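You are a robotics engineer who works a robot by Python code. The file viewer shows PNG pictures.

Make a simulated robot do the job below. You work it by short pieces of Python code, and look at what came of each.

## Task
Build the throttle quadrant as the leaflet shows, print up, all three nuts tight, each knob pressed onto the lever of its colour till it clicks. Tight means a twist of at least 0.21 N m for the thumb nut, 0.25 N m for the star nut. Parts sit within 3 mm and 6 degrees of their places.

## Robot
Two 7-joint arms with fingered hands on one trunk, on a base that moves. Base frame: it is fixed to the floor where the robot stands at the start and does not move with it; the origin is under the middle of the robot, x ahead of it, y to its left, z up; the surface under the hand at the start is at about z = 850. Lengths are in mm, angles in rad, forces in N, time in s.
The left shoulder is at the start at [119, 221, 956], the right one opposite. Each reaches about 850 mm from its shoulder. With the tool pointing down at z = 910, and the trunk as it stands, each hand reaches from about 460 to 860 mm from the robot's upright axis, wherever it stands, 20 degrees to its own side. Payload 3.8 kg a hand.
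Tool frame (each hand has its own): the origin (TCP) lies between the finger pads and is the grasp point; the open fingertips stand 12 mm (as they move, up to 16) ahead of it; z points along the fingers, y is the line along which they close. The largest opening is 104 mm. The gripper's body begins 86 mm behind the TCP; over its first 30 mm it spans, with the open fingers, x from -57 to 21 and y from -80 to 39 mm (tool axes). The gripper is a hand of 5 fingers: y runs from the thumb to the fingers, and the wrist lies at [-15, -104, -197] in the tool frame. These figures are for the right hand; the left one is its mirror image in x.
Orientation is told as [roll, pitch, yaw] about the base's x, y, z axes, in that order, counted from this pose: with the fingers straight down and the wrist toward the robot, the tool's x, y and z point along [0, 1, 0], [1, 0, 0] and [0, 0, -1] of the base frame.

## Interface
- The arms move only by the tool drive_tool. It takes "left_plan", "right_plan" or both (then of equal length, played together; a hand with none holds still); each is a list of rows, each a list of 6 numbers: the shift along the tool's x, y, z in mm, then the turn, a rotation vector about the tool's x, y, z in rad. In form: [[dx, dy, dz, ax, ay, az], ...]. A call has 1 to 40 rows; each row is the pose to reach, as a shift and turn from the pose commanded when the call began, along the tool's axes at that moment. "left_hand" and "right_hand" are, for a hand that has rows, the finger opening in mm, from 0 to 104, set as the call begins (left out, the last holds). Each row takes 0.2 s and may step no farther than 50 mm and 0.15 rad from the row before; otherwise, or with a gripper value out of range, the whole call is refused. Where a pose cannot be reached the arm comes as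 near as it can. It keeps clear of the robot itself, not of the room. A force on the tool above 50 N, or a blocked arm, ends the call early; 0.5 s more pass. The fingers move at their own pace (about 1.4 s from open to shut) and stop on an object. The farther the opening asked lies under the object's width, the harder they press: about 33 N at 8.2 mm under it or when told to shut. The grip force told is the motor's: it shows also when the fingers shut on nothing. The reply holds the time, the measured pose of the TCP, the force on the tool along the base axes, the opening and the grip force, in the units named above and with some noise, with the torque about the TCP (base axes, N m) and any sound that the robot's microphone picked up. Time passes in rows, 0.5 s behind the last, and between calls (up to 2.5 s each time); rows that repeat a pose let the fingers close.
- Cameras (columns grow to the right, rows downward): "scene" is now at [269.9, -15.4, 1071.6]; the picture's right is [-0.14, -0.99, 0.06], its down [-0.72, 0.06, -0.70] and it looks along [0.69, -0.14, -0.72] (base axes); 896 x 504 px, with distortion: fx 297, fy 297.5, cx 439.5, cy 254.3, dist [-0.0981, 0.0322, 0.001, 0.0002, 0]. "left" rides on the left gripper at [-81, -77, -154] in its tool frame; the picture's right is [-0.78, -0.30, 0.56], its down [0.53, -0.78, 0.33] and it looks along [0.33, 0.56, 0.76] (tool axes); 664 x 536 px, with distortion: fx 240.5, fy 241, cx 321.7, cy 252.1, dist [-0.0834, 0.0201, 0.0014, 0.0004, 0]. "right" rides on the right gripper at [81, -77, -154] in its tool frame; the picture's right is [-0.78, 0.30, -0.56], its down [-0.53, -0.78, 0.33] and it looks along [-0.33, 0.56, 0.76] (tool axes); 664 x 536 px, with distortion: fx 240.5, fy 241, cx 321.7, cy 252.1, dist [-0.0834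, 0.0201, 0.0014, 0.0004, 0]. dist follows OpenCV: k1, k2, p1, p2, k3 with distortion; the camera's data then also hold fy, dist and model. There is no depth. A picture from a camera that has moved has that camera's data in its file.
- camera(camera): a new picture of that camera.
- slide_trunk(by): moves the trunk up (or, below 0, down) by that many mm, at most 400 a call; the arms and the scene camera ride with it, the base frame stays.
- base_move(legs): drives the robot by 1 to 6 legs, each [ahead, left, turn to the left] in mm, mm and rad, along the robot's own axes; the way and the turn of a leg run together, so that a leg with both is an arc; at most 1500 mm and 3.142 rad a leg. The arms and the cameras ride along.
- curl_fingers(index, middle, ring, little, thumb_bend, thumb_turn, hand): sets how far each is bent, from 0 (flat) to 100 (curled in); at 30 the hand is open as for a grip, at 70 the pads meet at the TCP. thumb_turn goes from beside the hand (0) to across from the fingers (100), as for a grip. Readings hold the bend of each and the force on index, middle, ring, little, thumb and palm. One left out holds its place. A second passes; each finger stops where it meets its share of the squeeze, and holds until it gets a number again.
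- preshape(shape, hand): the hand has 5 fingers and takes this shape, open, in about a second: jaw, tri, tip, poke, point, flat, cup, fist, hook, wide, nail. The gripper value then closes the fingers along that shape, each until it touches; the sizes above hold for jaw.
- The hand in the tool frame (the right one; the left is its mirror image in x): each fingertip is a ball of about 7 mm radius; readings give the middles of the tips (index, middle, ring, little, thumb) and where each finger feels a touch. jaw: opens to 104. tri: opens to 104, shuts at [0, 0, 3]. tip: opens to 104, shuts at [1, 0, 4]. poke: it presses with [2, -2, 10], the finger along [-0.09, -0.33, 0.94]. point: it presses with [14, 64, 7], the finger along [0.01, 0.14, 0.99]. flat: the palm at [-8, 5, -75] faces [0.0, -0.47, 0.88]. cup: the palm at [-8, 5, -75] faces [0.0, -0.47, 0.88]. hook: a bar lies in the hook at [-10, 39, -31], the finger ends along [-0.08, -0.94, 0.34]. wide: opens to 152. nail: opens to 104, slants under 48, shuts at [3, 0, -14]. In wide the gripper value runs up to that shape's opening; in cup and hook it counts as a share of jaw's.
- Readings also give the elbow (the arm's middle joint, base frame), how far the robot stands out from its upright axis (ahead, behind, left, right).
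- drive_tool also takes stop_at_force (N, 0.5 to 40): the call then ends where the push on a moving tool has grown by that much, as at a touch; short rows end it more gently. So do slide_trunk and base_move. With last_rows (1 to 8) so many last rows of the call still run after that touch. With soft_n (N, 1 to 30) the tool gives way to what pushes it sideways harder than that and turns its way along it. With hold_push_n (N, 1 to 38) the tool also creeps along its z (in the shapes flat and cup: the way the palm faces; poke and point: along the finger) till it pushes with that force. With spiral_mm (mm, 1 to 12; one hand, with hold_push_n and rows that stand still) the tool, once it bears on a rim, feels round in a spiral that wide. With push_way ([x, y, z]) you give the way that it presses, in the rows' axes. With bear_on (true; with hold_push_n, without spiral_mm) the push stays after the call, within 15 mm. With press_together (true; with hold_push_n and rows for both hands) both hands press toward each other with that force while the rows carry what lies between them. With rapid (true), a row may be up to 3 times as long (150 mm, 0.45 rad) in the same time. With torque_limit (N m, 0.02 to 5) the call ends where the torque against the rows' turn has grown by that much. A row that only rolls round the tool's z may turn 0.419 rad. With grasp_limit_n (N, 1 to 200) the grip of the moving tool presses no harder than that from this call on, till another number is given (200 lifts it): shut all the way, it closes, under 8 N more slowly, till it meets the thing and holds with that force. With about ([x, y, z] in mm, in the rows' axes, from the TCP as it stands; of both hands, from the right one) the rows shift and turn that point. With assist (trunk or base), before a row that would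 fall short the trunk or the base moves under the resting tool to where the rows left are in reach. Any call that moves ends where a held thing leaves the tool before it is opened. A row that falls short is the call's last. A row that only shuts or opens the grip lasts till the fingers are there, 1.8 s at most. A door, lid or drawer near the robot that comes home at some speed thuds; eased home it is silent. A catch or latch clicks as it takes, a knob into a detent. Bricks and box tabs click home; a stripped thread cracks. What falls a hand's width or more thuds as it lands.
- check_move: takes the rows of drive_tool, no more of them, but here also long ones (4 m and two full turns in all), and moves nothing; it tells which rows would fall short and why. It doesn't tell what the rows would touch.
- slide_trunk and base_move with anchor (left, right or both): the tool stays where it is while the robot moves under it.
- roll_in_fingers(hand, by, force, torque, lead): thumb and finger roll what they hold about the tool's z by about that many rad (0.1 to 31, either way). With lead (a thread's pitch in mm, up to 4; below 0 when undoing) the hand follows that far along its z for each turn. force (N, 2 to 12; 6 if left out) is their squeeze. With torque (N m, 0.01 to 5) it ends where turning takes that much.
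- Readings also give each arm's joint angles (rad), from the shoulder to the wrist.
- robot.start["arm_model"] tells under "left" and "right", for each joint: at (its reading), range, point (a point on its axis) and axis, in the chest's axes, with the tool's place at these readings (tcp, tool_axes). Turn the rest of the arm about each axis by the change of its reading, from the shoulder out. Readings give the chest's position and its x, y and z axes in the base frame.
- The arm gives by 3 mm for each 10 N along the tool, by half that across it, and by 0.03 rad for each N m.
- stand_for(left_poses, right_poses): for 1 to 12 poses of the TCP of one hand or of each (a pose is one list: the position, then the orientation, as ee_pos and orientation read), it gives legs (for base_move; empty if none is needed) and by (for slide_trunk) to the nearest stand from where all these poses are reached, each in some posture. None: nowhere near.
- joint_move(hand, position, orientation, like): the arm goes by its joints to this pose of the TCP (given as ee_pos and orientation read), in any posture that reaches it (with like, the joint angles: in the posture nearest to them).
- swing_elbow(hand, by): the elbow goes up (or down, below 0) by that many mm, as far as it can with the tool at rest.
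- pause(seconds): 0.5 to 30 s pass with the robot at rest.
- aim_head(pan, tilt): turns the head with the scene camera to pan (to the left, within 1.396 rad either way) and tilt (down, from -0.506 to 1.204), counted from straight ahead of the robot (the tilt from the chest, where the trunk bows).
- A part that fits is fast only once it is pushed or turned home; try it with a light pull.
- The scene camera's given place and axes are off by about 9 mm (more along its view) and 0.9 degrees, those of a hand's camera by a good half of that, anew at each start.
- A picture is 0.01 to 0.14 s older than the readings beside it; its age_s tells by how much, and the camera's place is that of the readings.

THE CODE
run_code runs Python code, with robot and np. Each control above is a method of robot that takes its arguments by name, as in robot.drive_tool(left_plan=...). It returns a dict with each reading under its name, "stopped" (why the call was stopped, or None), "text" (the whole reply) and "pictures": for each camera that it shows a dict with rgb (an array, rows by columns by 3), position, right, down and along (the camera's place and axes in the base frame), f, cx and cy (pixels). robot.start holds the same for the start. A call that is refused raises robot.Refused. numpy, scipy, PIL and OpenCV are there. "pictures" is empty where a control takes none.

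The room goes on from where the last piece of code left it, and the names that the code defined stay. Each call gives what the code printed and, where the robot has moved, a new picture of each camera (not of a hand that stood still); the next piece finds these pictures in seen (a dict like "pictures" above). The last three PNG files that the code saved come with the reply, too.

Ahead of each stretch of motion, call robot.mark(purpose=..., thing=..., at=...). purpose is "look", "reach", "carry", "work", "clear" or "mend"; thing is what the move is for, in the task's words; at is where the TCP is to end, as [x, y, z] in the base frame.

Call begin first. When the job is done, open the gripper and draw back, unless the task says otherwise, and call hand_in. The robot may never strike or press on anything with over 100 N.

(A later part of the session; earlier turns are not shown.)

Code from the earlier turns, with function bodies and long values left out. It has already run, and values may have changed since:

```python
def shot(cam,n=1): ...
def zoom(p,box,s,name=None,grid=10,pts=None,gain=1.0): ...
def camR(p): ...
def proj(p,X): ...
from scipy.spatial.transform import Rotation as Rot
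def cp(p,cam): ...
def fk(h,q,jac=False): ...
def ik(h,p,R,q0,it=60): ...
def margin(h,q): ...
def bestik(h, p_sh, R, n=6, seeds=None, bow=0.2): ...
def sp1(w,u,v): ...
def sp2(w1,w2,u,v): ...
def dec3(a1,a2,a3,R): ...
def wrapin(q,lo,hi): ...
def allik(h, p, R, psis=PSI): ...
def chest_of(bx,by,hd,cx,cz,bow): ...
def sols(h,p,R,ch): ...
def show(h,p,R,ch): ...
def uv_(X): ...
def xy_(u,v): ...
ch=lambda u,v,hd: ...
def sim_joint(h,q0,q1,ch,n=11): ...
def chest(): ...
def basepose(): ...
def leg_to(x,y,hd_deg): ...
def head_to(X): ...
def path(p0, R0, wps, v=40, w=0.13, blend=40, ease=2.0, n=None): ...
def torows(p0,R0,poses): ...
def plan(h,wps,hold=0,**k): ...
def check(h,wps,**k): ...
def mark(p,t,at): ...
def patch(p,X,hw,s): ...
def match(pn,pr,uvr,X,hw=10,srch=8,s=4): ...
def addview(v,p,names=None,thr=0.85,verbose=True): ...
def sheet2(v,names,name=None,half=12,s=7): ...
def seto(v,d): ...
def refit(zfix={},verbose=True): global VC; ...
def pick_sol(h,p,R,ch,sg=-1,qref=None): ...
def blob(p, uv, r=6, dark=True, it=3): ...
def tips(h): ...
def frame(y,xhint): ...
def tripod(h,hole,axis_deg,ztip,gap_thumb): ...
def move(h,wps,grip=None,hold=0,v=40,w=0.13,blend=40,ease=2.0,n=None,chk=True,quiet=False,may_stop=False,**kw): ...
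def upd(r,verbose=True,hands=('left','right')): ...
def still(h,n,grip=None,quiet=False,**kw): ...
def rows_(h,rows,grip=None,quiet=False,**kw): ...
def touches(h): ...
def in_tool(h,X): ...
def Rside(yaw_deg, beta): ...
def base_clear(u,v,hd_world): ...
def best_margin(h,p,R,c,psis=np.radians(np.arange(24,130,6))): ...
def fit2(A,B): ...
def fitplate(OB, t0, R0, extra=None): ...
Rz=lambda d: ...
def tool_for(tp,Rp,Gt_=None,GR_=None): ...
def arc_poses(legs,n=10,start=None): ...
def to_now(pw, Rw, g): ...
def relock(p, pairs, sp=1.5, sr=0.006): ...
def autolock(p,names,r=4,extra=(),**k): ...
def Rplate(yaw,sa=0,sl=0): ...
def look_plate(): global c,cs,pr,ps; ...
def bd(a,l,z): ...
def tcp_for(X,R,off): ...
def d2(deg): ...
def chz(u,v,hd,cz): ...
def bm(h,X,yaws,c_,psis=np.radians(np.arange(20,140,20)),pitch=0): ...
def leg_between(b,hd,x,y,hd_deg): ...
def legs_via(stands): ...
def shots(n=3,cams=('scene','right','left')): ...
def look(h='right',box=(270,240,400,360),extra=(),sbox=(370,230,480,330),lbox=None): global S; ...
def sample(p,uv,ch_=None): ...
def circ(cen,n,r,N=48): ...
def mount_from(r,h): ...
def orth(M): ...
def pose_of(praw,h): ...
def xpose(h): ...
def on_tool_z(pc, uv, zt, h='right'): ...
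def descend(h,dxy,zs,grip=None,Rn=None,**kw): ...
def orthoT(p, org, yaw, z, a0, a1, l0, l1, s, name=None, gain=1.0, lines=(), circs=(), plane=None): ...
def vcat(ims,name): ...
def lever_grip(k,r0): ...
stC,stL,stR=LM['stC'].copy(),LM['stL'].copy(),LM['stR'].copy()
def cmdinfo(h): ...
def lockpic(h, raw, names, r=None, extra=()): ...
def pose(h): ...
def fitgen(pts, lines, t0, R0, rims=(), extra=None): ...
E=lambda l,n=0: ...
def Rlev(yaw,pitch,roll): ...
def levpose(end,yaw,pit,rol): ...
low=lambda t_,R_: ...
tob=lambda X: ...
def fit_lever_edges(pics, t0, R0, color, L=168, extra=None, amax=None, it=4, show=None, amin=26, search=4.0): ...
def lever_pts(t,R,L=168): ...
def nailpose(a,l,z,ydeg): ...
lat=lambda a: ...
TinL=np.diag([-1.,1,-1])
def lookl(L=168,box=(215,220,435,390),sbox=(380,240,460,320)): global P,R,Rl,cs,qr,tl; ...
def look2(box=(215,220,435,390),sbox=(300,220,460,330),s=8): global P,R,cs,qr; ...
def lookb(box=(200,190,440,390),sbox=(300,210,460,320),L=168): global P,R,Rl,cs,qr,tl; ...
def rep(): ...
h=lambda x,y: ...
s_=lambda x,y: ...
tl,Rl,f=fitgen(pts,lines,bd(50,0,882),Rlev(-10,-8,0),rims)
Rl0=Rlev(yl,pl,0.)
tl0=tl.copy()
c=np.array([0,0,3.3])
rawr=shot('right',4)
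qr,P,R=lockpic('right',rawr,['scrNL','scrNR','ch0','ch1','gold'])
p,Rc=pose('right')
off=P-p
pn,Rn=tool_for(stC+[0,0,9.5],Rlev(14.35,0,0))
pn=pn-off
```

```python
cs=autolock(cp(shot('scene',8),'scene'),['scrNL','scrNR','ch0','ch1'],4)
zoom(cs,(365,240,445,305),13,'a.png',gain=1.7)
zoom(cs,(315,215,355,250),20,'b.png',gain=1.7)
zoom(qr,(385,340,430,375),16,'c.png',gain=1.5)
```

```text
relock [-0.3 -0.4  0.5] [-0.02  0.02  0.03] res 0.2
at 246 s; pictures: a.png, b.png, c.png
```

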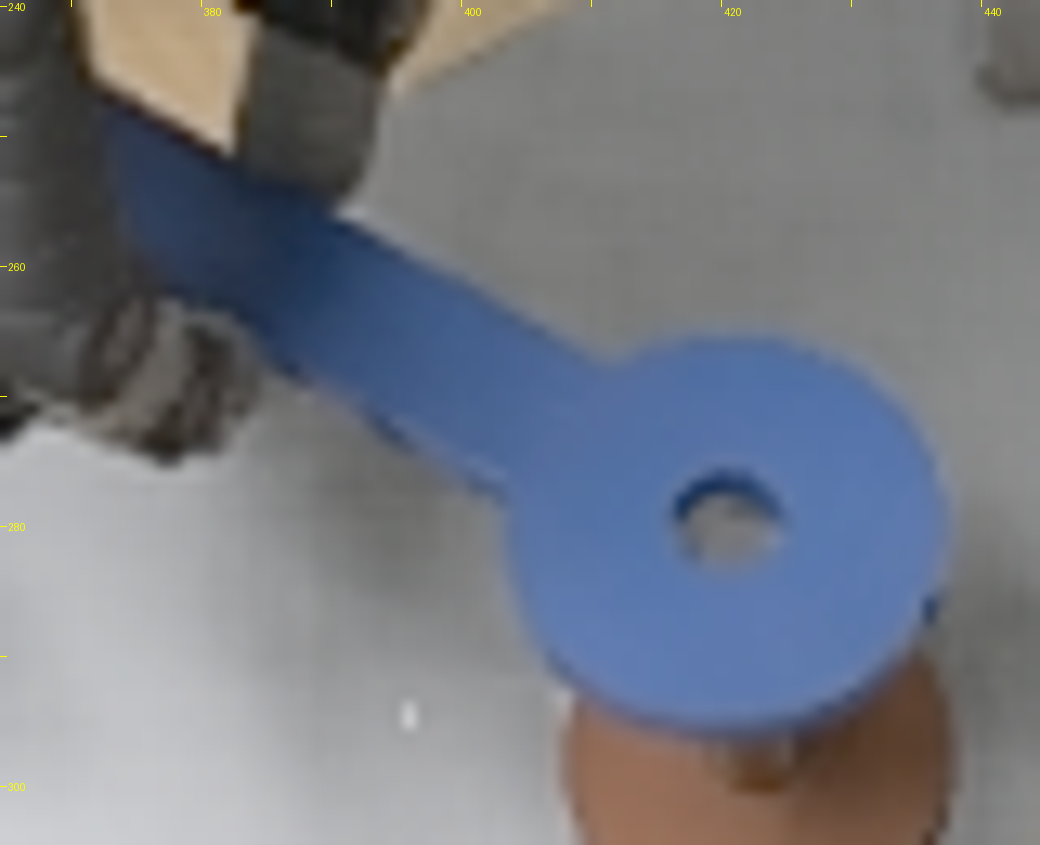

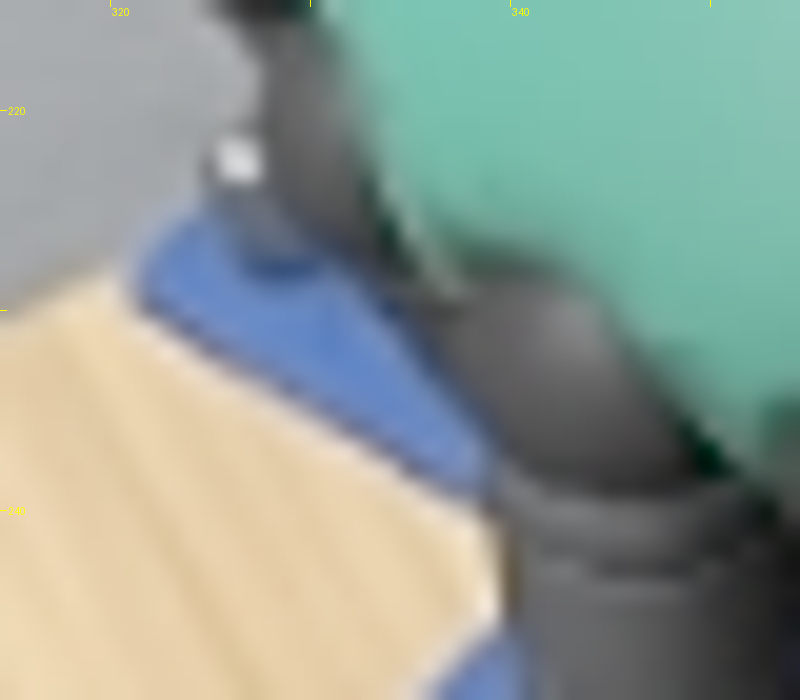

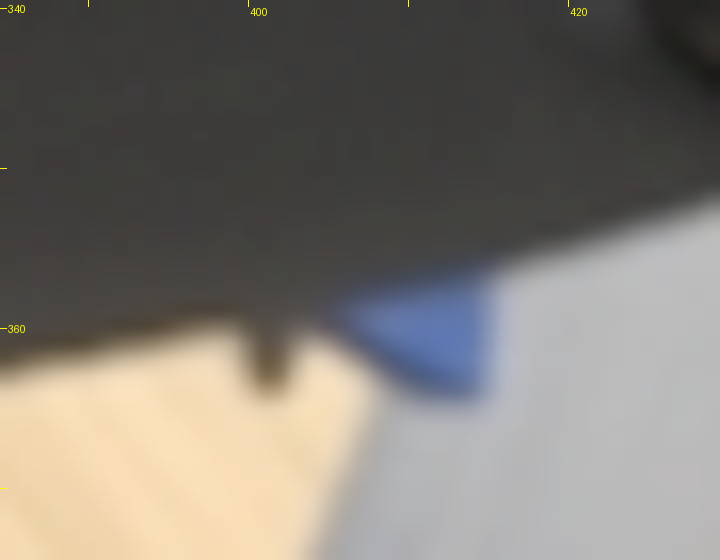

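```python
def Z(x0,y0_,s): return lambda x,y:np.array([x0+x/s-.5,y0_+y/s-.5])
h=Z(210,220,10); s_=Z(365,240,13); s2=Z(315,215,20); h2=Z(385,340,16)
pts=[(qr,(0,0,0),h(443.5,430),1.5),(cs,(0,0,0),s_(728,520),1.5),(qr,(20.1,9,0),h(748,483),.7),(qr,(20.1,-9,0),h(640,682),.5),(cs,(20.1,-9,0),s_(608,366),.7),(qr,(168,-9,0),h2(490,400),.7),(cs,(168,9,0),s2(125,275),.6)]
lines=[(qr,*E(9),h(895,568),1),(qr,*E(-9),h(890,813),.7),(cs,*E(-9),s_(160,118),1),(cs,*E(-9),s_(450,275),1),(cs,*E(9,-5),s2(350,440),.7),(cs,*E(9,-5),s_(430,462),.7)]
rims=[(qr,(0,0,0),22,h(*x),1) for x in[(390,127),(600,184),(700,287),(737,400),(108,420),(170,585),(300,705),(440,743),(580,715)]]+[(cs,(0,0,0),22,s_(*x),1) for x in[(730,333),(880,385),(949,520),(506,530),(725,716)]]+[(cs,(0,0,-5),22,s_(735,741),.7)]
tl,Rl,f=fitgen(pts,lines,tl,Rl,rims)
print(tl-stC,Rot.from_matrix(Rl).as_euler('ZYX',degrees=True),f.round(1))
print('bottom hole - stud',tl+Rl@[0,0,-5]-stC)
Gt=(tl-P)@R; GR=R.T@Rl; print(Gt,Rot.from_matrix(TinL@GR).as_euler('ZYX',degrees=True), (tl+Rl@[62,0,0]-P)@R)
Q=np.r_[lever_pts(tl,Rl),circ(stC,np.array([0,0,1.]),4,12)]
zoom(cs,(365,240,445,305),13,'a.png',gain=1.7,pts=proj(cs,Q))
```

```text
[-0.55  0.53  8.04] [14.48 -1.    3.36] [ 0.9 -0.4  0.3  0.2 -0.  -1.   0.5  0.1  0.4 -0.1 -0.3 -0.   0.2  0.2  0.9 -0.4 -0.8 -0.3  0.1  0.2  0.   0.6  0.7 -0.2  0.1 -0.4 -0.4 -0.6 -0.8  0.4  0.2
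 -0.2  0.3 -0.3 -0.2]
bottom hole - stud [-0.54  0.84  3.05]
[62.1   0.13  3.35] [ 0.51 -0.98  0.21] [0.11 0.68 2.29]
at 246 s; pictures: a.png
```

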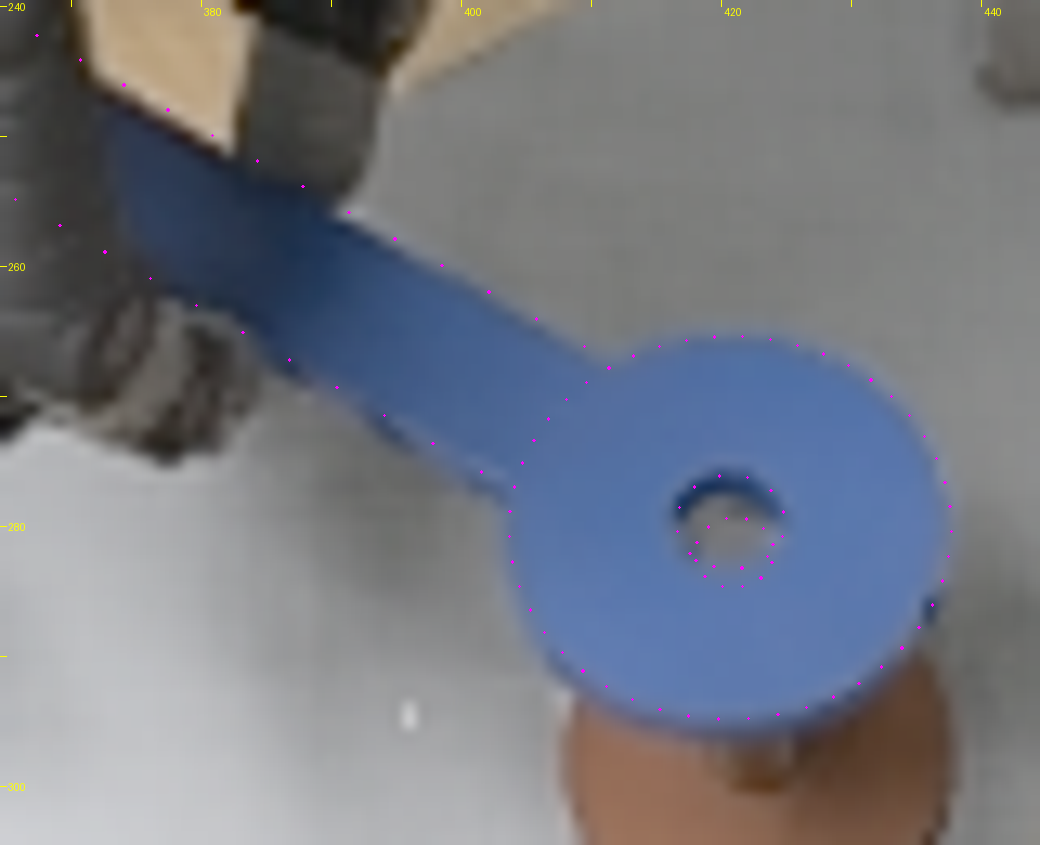

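```python
p,Rc=pose('right'); off=P-p; dR=R@Rc.T
pa,Rn=tool_for(stC+[0,0,6.5],Rlev(14.35,0,0)); pb,_=tool_for(stC+[0,0,3.0],Rlev(14.35,0,0)); Rn=dR.T@Rn
mark('carry','blue lever',pb-off)
r=rows_('right',torows(p,Rc,[((p+pa-off)/2,Rot.from_matrix([Rc,Rn]).mean().as_matrix()),(pa-off,Rn),(pa-off,Rn),((pa+pb)/2-off,Rn),(pb-off,Rn)]))
def lookc(L=168,hb=(210,220,300,305),sb=(385,255,445,305)):
    global qr,cs,P,R,tl,Rl
    rawr=shot('right',4); raws=shot('scene',6)
    qr,P,R=lockpic('right',rawr,['scrNL','scrNR','ch0','ch1','gold']); cs=autolock(cp(raws,'scene'),['scrNL','scrNR','ch0','ch1'],4)
    tl,Rl=P+R@Gt,R@GR; print('hole-stud',(tl-stC).round(2),'ypr',Rot.from_matrix(Rl).as_euler('ZYX',degrees=True).round(1),'true-cmd',(P-pose('right')[0]).round(2))
    Q=np.r_[lever_pts(tl,Rl,L),circ(stC,np.array([0,0,1.]),4,12)]
    zoom(qr,hb,10,'a.png',gain=1.0,pts=proj(qr,Q)); zoom(cs,sb,15,'b.png',gain=1.7,pts=proj(cs,Q))
lookc()
```

```text
t246.9 right [383.7 -25.2 931. ] [  1.2   0.3 104. ] F [0.2, 0.3, -0.2] T [0.0, -0.01, 0.01] w 13.0 g 5.1 ff [2.8, 1.6, 0.1, 0.1, 4.3, 0.0] q [ 1.62  0.2  -1.57  1.55  2.12 -1.41 -1.35]
  >> right_touch: [[8.6, 8.4, 4.1], [-8.7, 8.1, 4.2], -, -, [0.2, -9.3, 2.1]]
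  >> right joints allow a turn about the tool's z of: [3.84, -1.92]
relock [ 0.3 -1.4 -0.1] [-0.02  0.   -0.02] res 0.2
relock [-0.3 -0.3  0.5] [-0.02  0.02  0.03] res 0.2
hole-stud [ 0.52 -0.51  3.21] ypr [14.5  0.3 -0. ] true-cmd [ 2.14 -2.76  0.53]
at 247 s; pictures: scene, right, a.png, b.png
```

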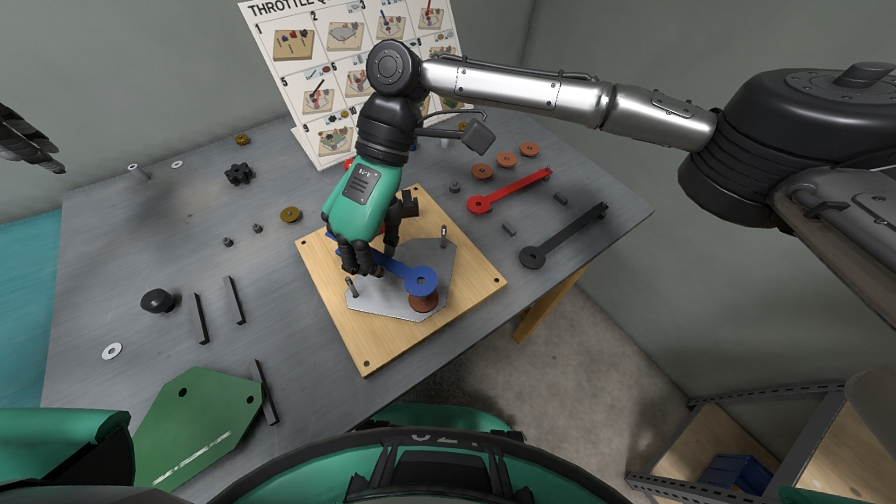

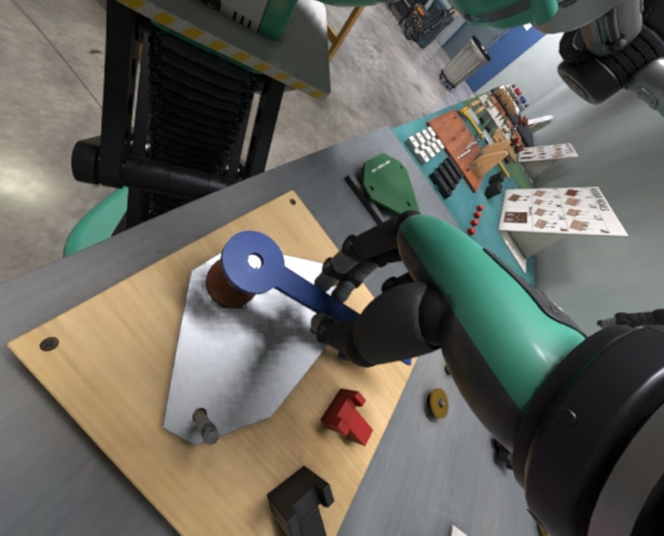

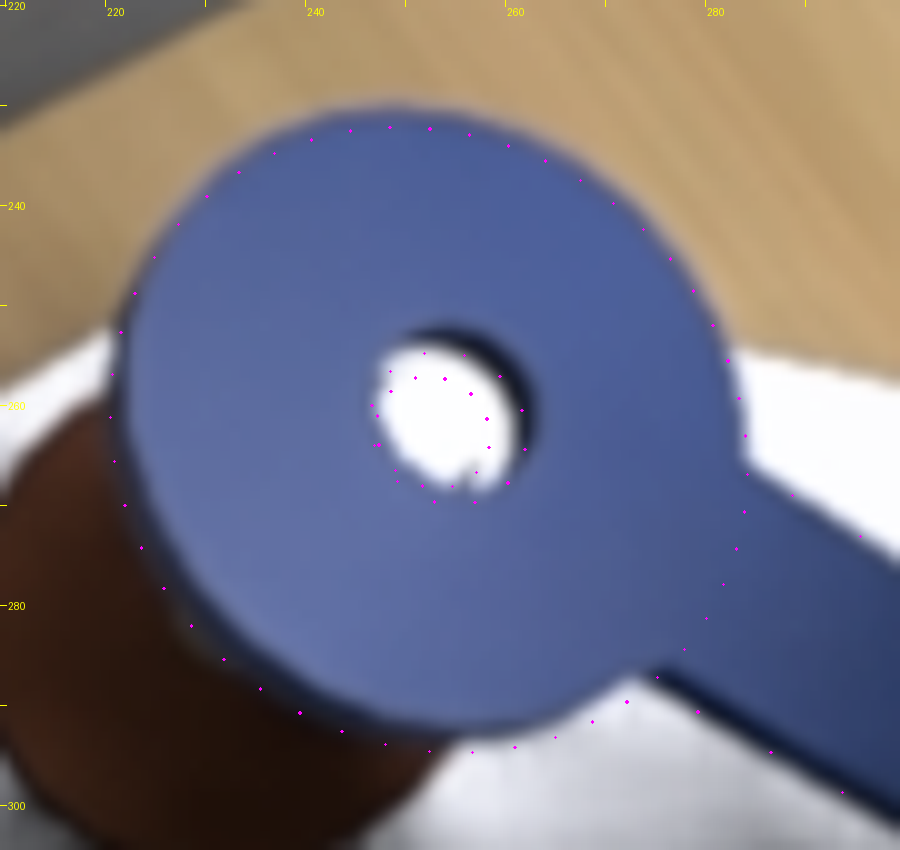

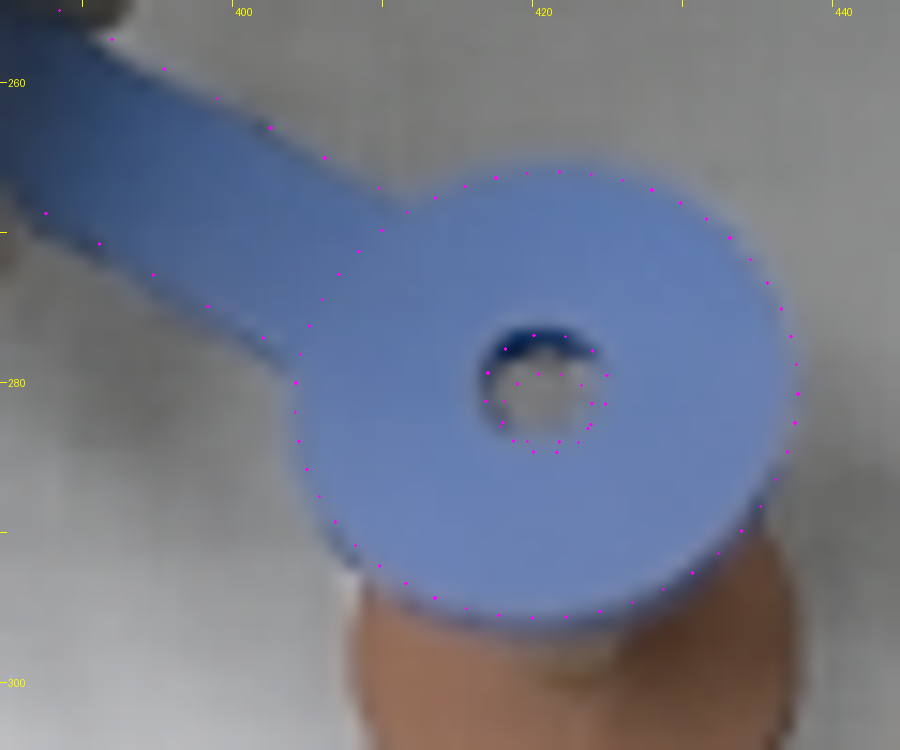

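```python
h=Z(210,220,10); s_=Z(385,255,15)
pts=[(qr,(0,0,0),h(457,408),1.5),(cs,(0,0,0),s_(543,385),1.5),(qr,(20.1,9,0),h(752,462),.7),(qr,(20.1,-9,0),h(650,668),.5),(cs,(20.1,-9,0),s_(410,208),.7)]
lines=[(qr,*E(9),h(895,555),1),(qr,*E(-9),h(890,795),.7),(cs,*E(-9),s_(200,97),1),(cs,*E(9,-5),s_(180,308),.7)]
rims=[(qr,(0,0,0),22,h(*x),1) for x in[(400,103),(600,178),(695,272),(740,390),(128,390),(190,575),(310,680),(460,728),(580,705)]]+[(cs,(0,0,0),22,s_(*x),1) for x in[(555,158),(800,385),(293,400),(720,215),(545,612)]]+[(cs,(0,0,-5),22,s_(555,640),.7)]
tl2,Rl2,f=fitgen(pts,lines,tl,Rl,rims,extra=lambda t,R_:(t+R_@[62,0,0]-tl-Rl@[62,0,0])*.7)
print(tl2-stC,Rot.from_matrix(Rl2).as_euler('ZYX',degrees=True),f.round(1))
print('bottom hole - stud',tl2+Rl2@[0,0,-5]-stC)
zoom(cs,(315,215,355,250),20,'b.png',gain=1.7,pts=proj(cs,lever_pts(tl2,Rl2)))
zoom(qr,(385,340,430,375),16,'c.png',gain=1.5,pts=proj(qr,lever_pts(tl2,Rl2)))
zoom(qr,(238,246,270,278),25,'a.png',gain=.8,pts=proj(qr,np.r_[circ(stC,np.array([0,0,1.]),4,24),circ(tl2+Rl2@[0,0,-5],Rl2[:,2],5.4,40)]))
```

```text
[-0.04 -0.04  5.64] [14.15  2.84 -3.87] [ 0.4 -0.3  0.3 -0.2 -0.1 -0.4  0.4  0.   0.2 -0.3  0.5 -0.6 -0.6  0.2  0.3 -0.   0.4 -0.2 -0.2  0.  -0.2 -0.1 -0.5  0.3  0.2  0.2 -0.  -0.5 -0.  -0.4  0.1
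 -0.3]
bottom hole - stud [-0.2  -0.42  0.66]
at 247 s; pictures: b.png, c.png, a.png
```

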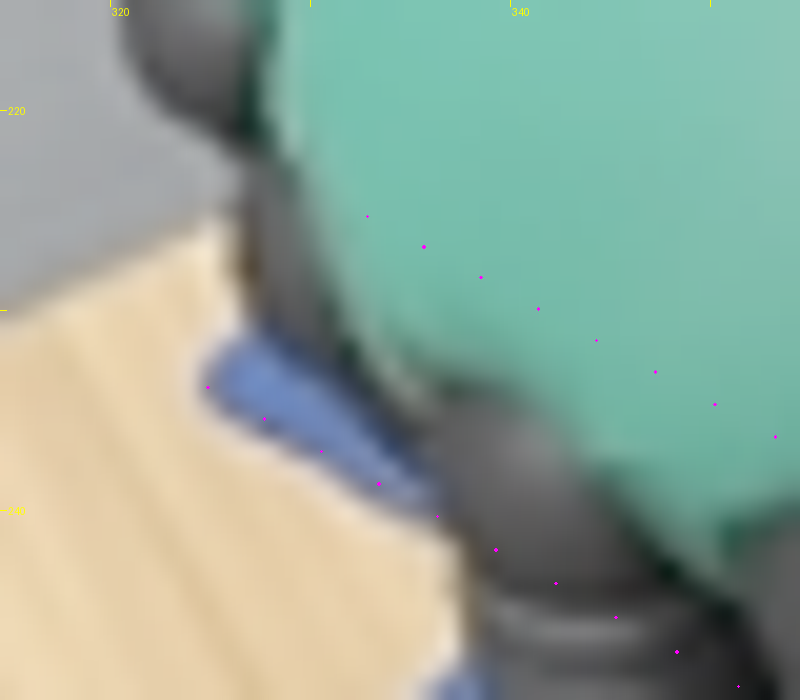

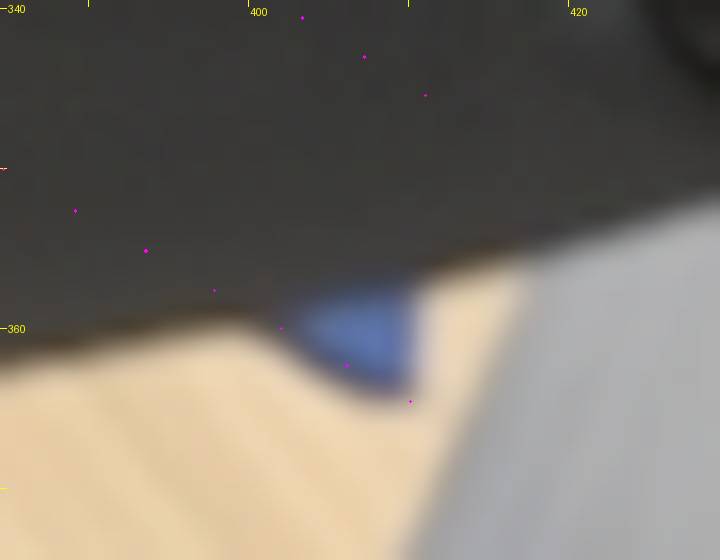

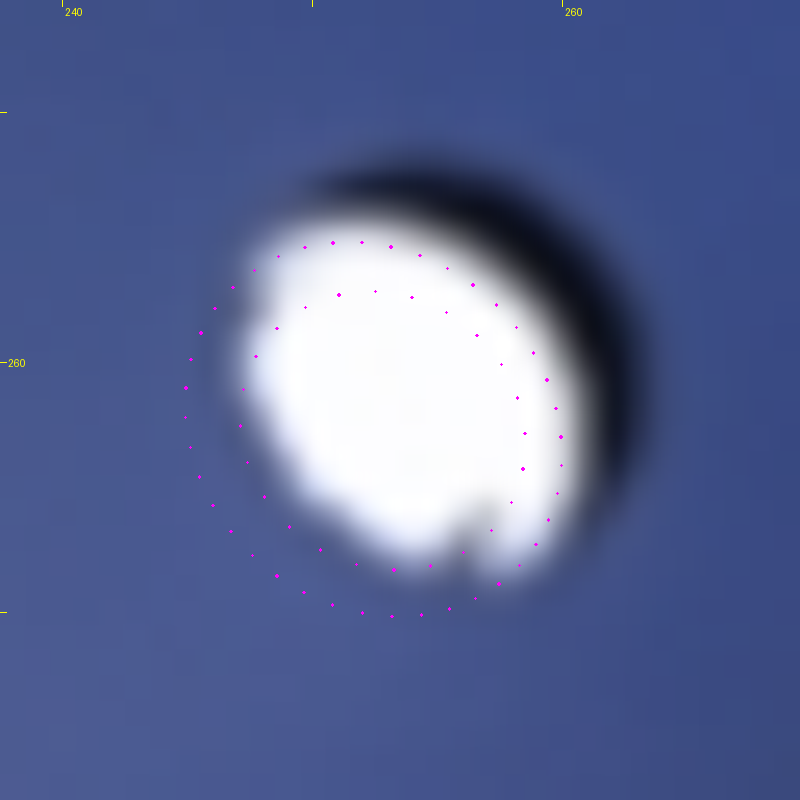

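```python
Gt=(tl2-P)@R; GR=R.T@Rl2
p,Rc=pose('right'); c=np.array([0.2,0.4,0])
seq=[(p+c+0.8*d2(80+60*i)+[0,0,-0.3*(i+1)],Rc) for i in range(7)]+[(p+c+[0,0,-2.4],Rc)]
r=rows_('right',torows(p,Rc,seq))
lookc()
```

```text
t248.9 right [383.6 -24.3 928.1] [  1.2   0.3 104. ] F [0.0, 0.3, 0.1] T [-0.01, 0.02, -0.01] w 14.6 g 5.2 ff [3.1, 1.8, 0.1, 0.1, 4.8, 0.0] q [ 1.61  0.2  -1.57  1.55  2.12 -1.41 -1.36]
  >> right_touch: [[9.8, 7.5, 2.9], [-9.0, 7.6, 4.3], -, -, [-0.7, -11.0, 3.2]]
  >> right joints allow a turn about the tool's z of: [3.84, -1.92]
relock [ 1.6 -2.6 -0.1] [-0.02 -0.01 -0.  ] res 0.21
relock [-0.3 -0.3  0.5] [-0.02  0.02  0.03] res 0.2
hole-stud [0.06 0.5  2.79] ypr [14.1  2.9 -3.8] true-cmd [ 2.   -2.57  0.  ]
at 249 s; pictures: scene, a.png, b.png
```

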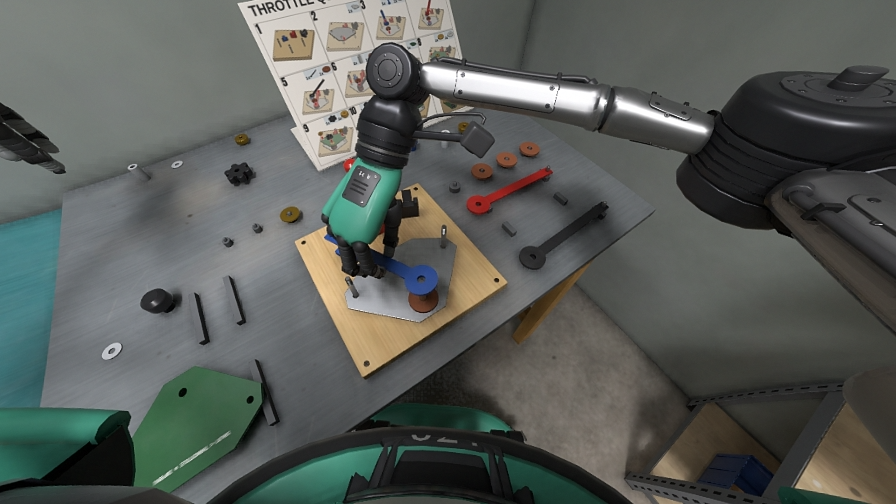

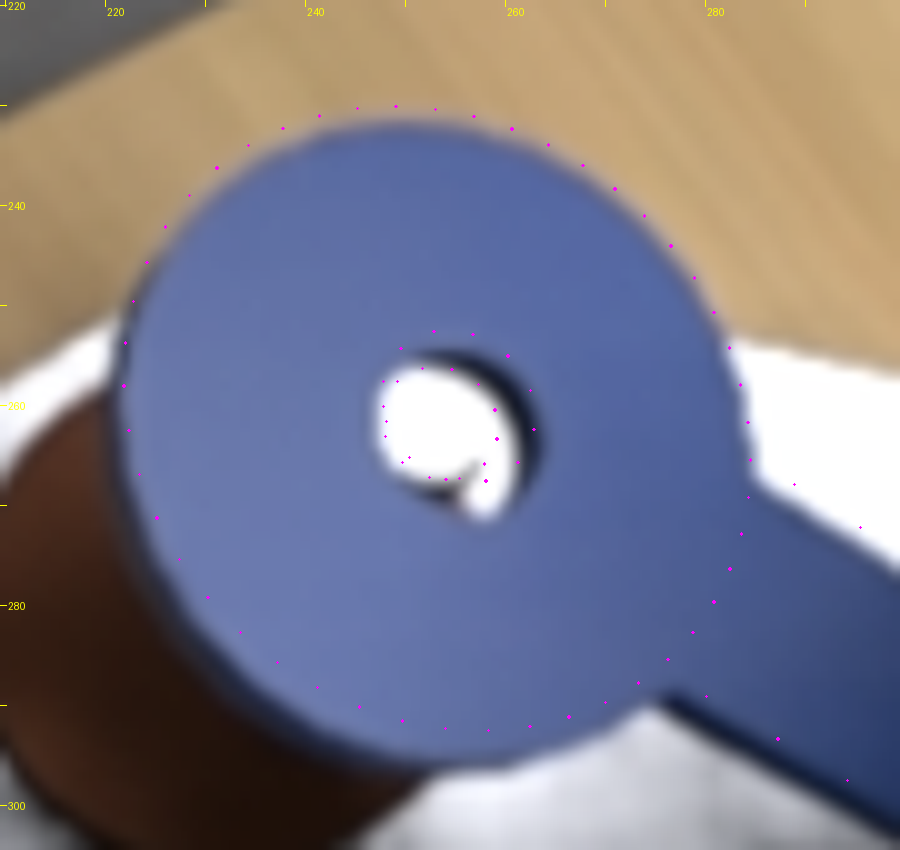

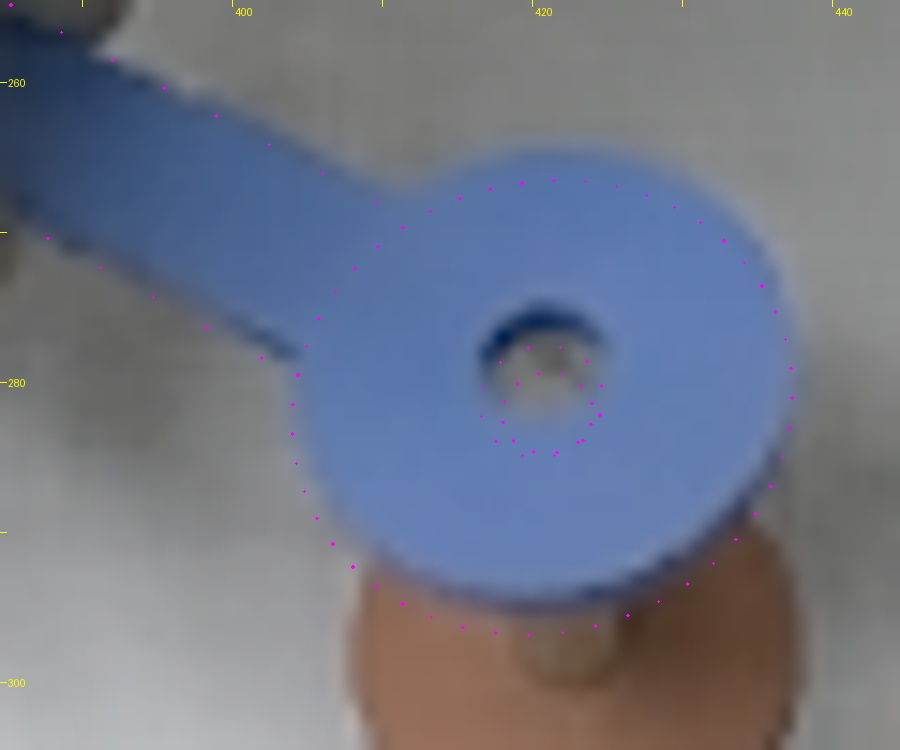

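```python
h=Z(210,220,10); s_=Z(385,255,15)
pts=[(qr,(0,0,0),h(461,436),1.5),(cs,(0,0,0),s_(544,359),1.5),(qr,(20.1,9,0),h(760,483),.7),(qr,(20.1,-9,0),h(665,692),.5),(cs,(20.1,-9,0),s_(410,190),.7)]
lines=[(qr,*E(9),h(895,568),1),(qr,*E(-9),h(890,812),.7),(cs,*E(-9),s_(200,88),1),(cs,*E(9,-5),s_(180,300),.7)]
rims=[(qr,(0,0,0),22,h(*x),1) for x in[(405,120),(600,185),(700,290),(745,400),(128,400),(185,590),(310,712),(480,765),(590,735)]]+[(cs,(0,0,0),22,s_(*x),1) for x in[(560,143),(798,350),(300,385),(720,195),(545,588)]]+[(cs,(0,0,-5),22,s_(555,614),.7)]
tl2,Rl2,f=fitgen(pts,lines,tl,Rl,rims,extra=lambda t,R_:(t+R_@[62,0,0]-tl-Rl@[62,0,0])*.7)
print(tl2-stC,Rot.from_matrix(Rl2).as_euler('ZYX',degrees=True),f.round(1))
print('bottom hole - stud',tl2+Rl2@[0,0,-5]-stC, (tl2+Rl2@[62,0,0]-P)@R, cmdinfo('right')[2][[0,1,4]])
zoom(cs,(315,215,355,250),20,'b.png',gain=1.7,pts=proj(cs,lever_pts(tl2,Rl2)))
zoom(qr,(385,340,430,375),16,'c.png',gain=1.5,pts=proj(qr,lever_pts(tl2,Rl2)))
zoom(qr,(238,246,270,278),25,'a.png',gain=.8,pts=proj(qr,np.r_[circ(stC,np.array([0,0,1.]),4,24),circ(tl2+Rl2@[0,0,-5],Rl2[:,2],5.4,40)]))
```

```text
[ 1.51 -1.82  5.28] [15.89  5.19 -2.95] [ 0.7 -0.5  0.5  0.2 -0.2 -0.6  0.2  0.2  0.2  0.1  0.5 -0.6  0.1  0.4  0.1  0.3  0.3 -0.  -0.1 -0.2 -0.3 -0.2 -0.7  0.2 -0.2  0.  -0.2 -0.2 -0.1  0.5 -0.3
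 -0. ]
bottom hole - stud [ 1.15 -2.2   0.31] [-0.03  0.24  2.68] [[  9.14  11.73   3.21]
 [ -8.87  12.94   3.97]
 [  0.1  -16.95   2.96]]
at 249 s; pictures: b.png, c.png, a.png
```

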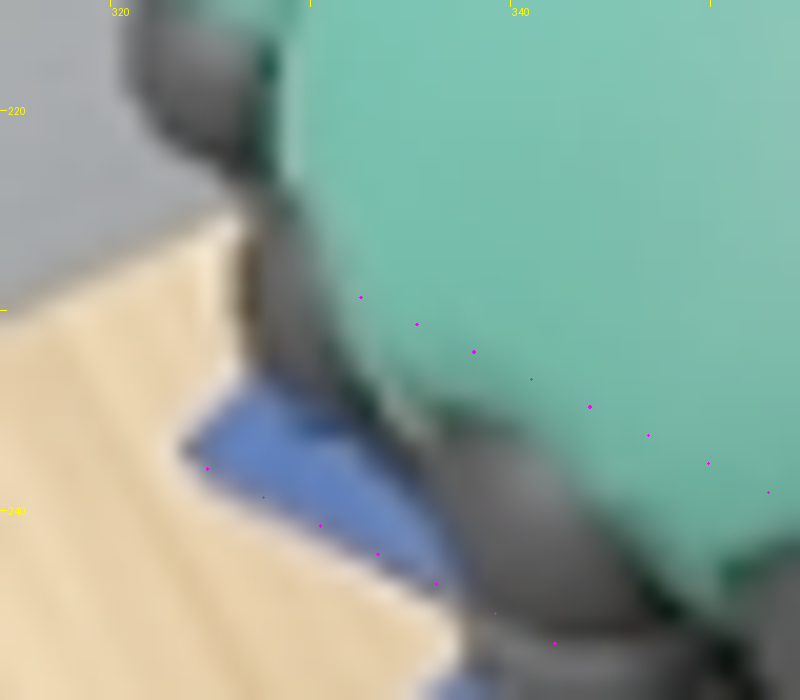

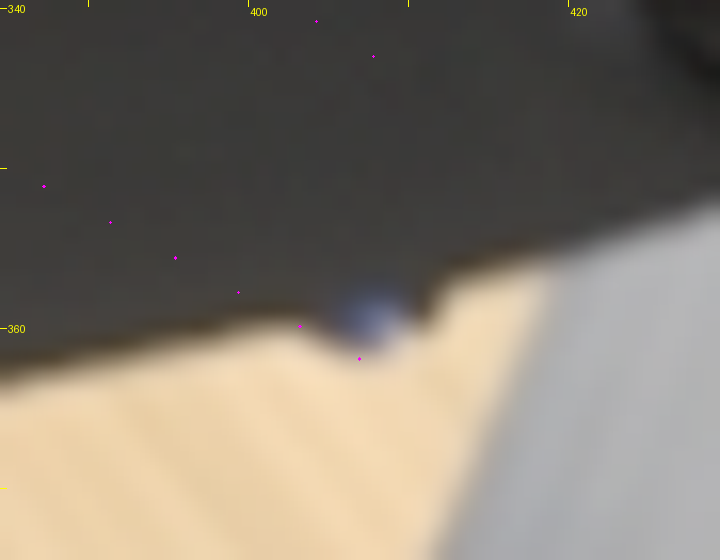

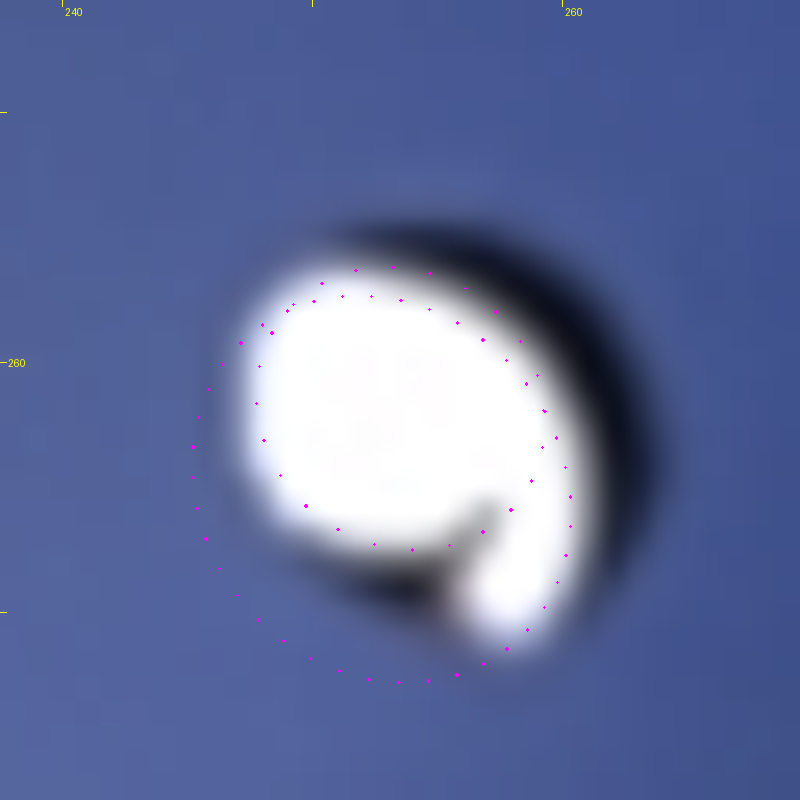

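```python
Gt=(tl2-P)@R; GR=R.T@Rl2
def aim(dz,ypr,dxy=(0,0)):
    p,Rc=pose('right'); off=P-p; dR=R@Rc.T; Rt=Rlev(*ypr)
    pa,Rn=tool_for(stC+[dxy[0],dxy[1],dz]+Rt@[0,0,5],Rt); return pa-off,dR.T@Rn
p,Rc=pose('right'); pa,Rn=aim(1.6,(14.35,0.5,0))
r=rows_('right',torows(p,Rc,[(p+[0,0,1.5],Rc),((p+pa)/2+[0,0,1],Rot.from_matrix([Rc,Rn]).mean().as_matrix()),(pa+[0,0,.4],Rn),(pa,Rn)]))
lookc()
```

```text
t250.2 right [383.3 -24.9 934. ] [ -3.8  -2.8 102.4] F [-0.4, 1.2, -1.3] T [0.01, 0.01, 0.0] w 13.9 g 5.2 ff [2.7, 1.4, 0.1, 0.0, 4.4, 0.0] q [ 1.58  0.27 -1.53  1.62  2.12 -1.35 -1.38]
  >> right_touch: [[8.5, 7.3, 3.2], [-9.1, 7.8, 4.7], -, -, [-0.7, -10.0, 2.7]]
  >> right joints allow a turn about the tool's z of: [3.84, -1.92]
relock [ 1.7 -1.4 -1.7] [-0.03 -0.01 -0.02] res 0.29
relock [-0.2 -0.3  0.4] [-0.02  0.02  0.03] res 0.18
hole-stud [-0.1   1.03  5.79] ypr [14.3  0.2 -0.1] true-cmd [ 1.96 -1.71 -0.26]
at 250 s; pictures: scene, right, a.png, b.png
```

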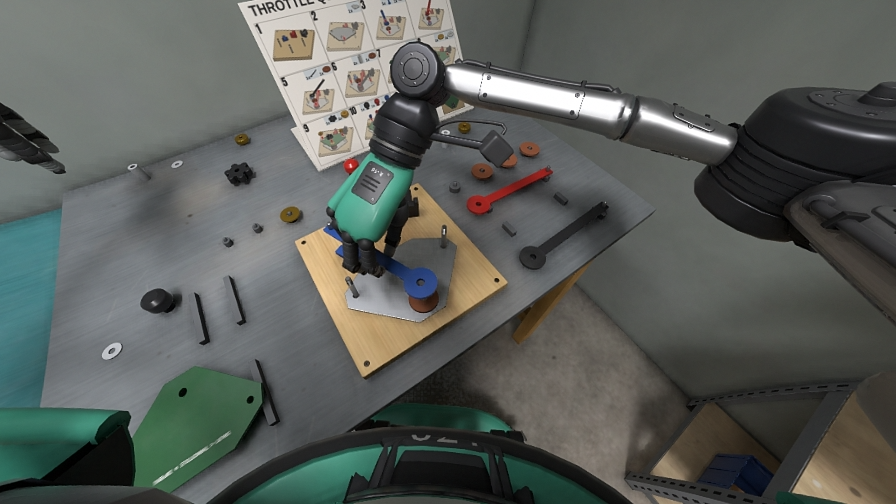

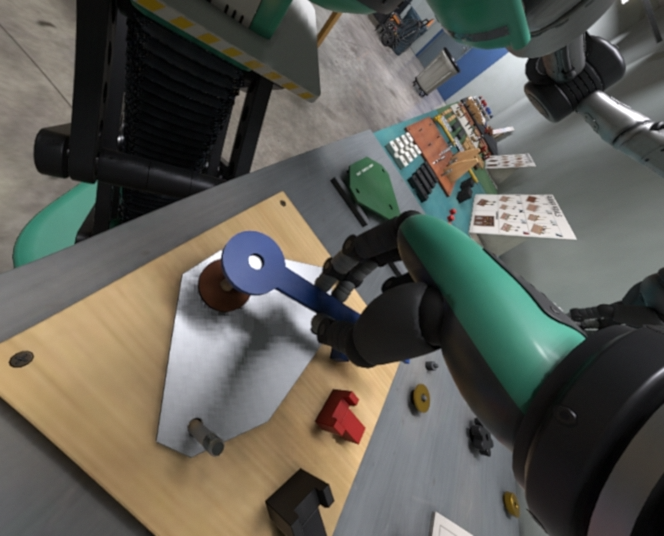

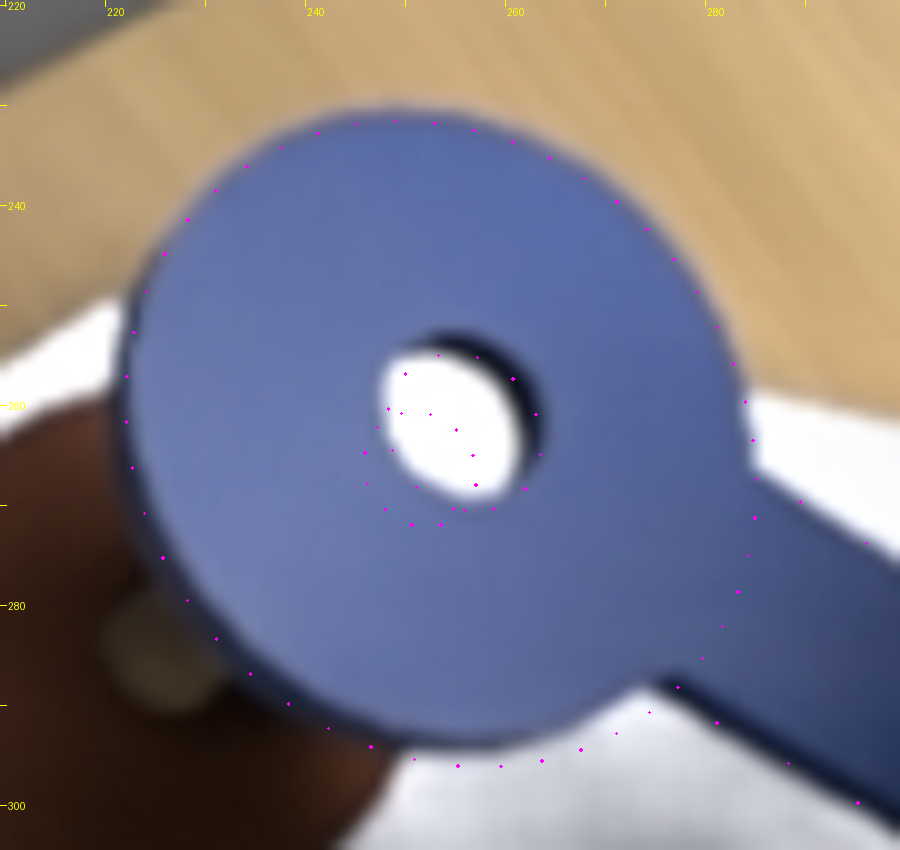

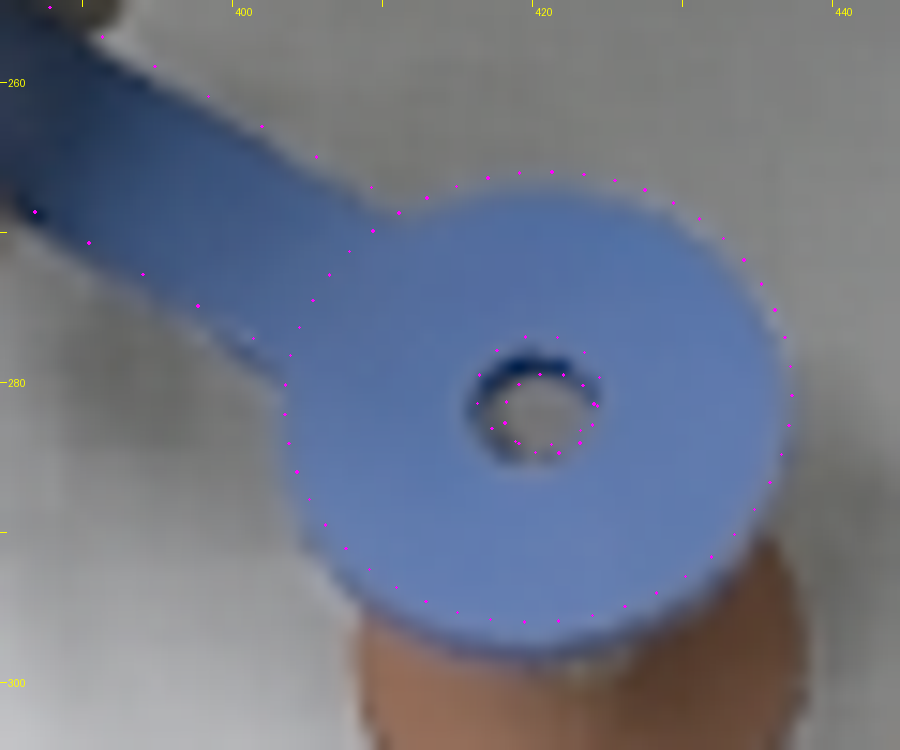

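```python
def hubfit(hh,sh,hn,hl,hr,sn,sl,sr,sb,hz=(210,220,10),sz=(385,255,15),rg=62):
    global tl2,Rl2,Gt,GR
    h=Z(*hz); s_=Z(*sz)
    pts=[(qr,(0,0,0),h(*hh),1.5),(cs,(0,0,0),s_(*sh),1.5),(qr,(20.1,9,0),h(*hn[0]),.7),(qr,(20.1,-9,0),h(*hn[1]),.5),(cs,(20.1,-9,0),s_(*sn),.7)]
    lines=[(qr,*E(9),h(*hl[0]),1),(qr,*E(-9),h(*hl[1]),.7),(cs,*E(-9),s_(*sl[0]),1),(cs,*E(9,-5),s_(*sl[1]),.7)]
    rims=[(qr,(0,0,0),22,h(*x),1) for x in hr]+[(cs,(0,0,0),22,s_(*x),1) for x in sr]+[(cs,(0,0,-5),22,s_(*sb),.7)]
    tl2,Rl2,f=fitgen(pts,lines,tl,Rl,rims,extra=lambda t,R_:(t+R_@[rg,0,0]-tl-Rl@[rg,0,0])*.7)
    print('top-stud',(tl2-stC).round(2),Rot.from_matrix(Rl2).as_euler('ZYX',degrees=True).round(2),'rms',f.std().round(2),'max',np.abs(f).max().round(1))
    print('bottom hole - stud',(tl2+Rl2@[0,0,-5]-stC).round(2)); Gt=(tl2-P)@R; GR=R.T@Rl2; print(Gt,Rot.from_matrix(TinL@GR).as_euler('ZYX',degrees=True))
hubfit((464.5,415.5),(534,409),[(757,468),(660,675)],[(895,555),(890,795)],[(400,107),(600,175),(700,275),(745,385),(133,385),(195,575),(315,685),(470,738),(580,712)],(400,222),[(200,105),(180,322)],[(535,188),(790,410),(280,415),(720,250),(530,635)],(530,664))
zoom(cs,(315,215,355,250),20,'b.png',gain=1.7,pts=proj(cs,lever_pts(tl2,Rl2)))
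```

```text
top-stud [-0.9   2.33  5.55] [13.29 -0.05 -1.24] rms 0.34 max 0.9
bottom hole - stud [-0.88  2.23  0.55]
[62.31 -0.46 -1.29] [ 0.97  3.67 -3.95]
at 250 s; pictures: b.png
```

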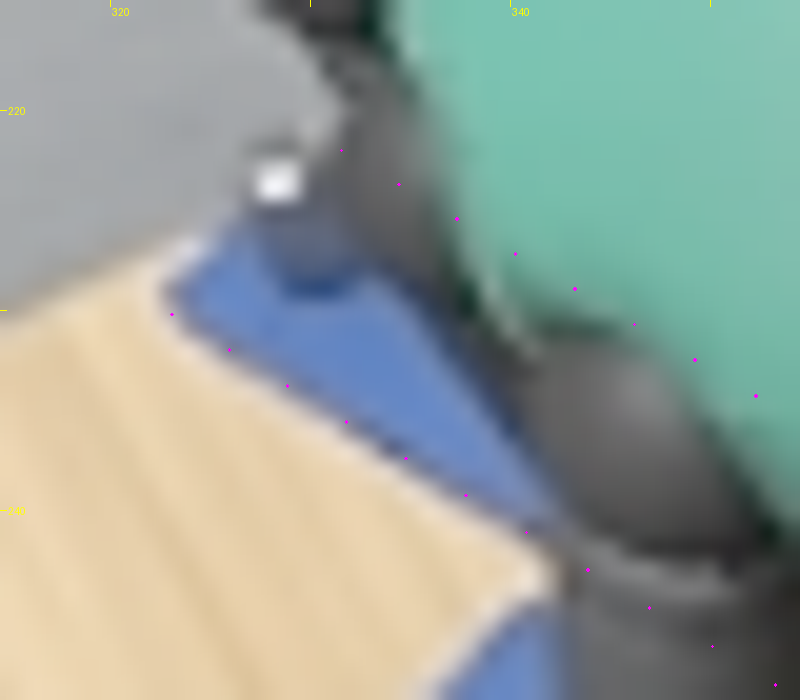

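```python
p,Rc=pose('right'); pa,Rn=aim(1.8,(14.35,0.0,-1.0))
r=rows_('right',torows(p,Rc,[(p+[0,0,1.3],Rc),((p+pa)/2+[0,0,.6],Rot.from_matrix([Rc,Rn]).mean().as_matrix()),(pa,Rn)]))
lookc()
```

```text
t251.3 right [383.8 -24.5 935.9] [ -3.8  -2.9 103.4] F [0.0, -0.3, -0.6] T [0.01, -0.01, -0.02] w 13.9 g 5.2 ff [2.9, 1.4, 0.0, 0.0, 4.3, 0.0] q [ 1.58  0.27 -1.53  1.61  2.12 -1.37 -1.4 ]
  >> right_touch: [[9.1, 7.5, 3.1], [-8.8, 7.9, 4.2], -, -, [0.4, -10.1, 3.1]]
  >> right joints allow a turn about the tool's z of: [3.84, -1.92]
relock [ 2.  -1.4 -1.6] [-0.03 -0.01 -0.03] res 0.47
relock [-0.3 -0.4  0.5] [-0.03  0.02  0.03] res 0.19
hole-stud [0.21 0.03 6.67] ypr [14.4 -0.1 -1. ] true-cmd [ 2.08 -1.62 -0.34]
at 251 s; pictures: scene, a.png, b.png
```

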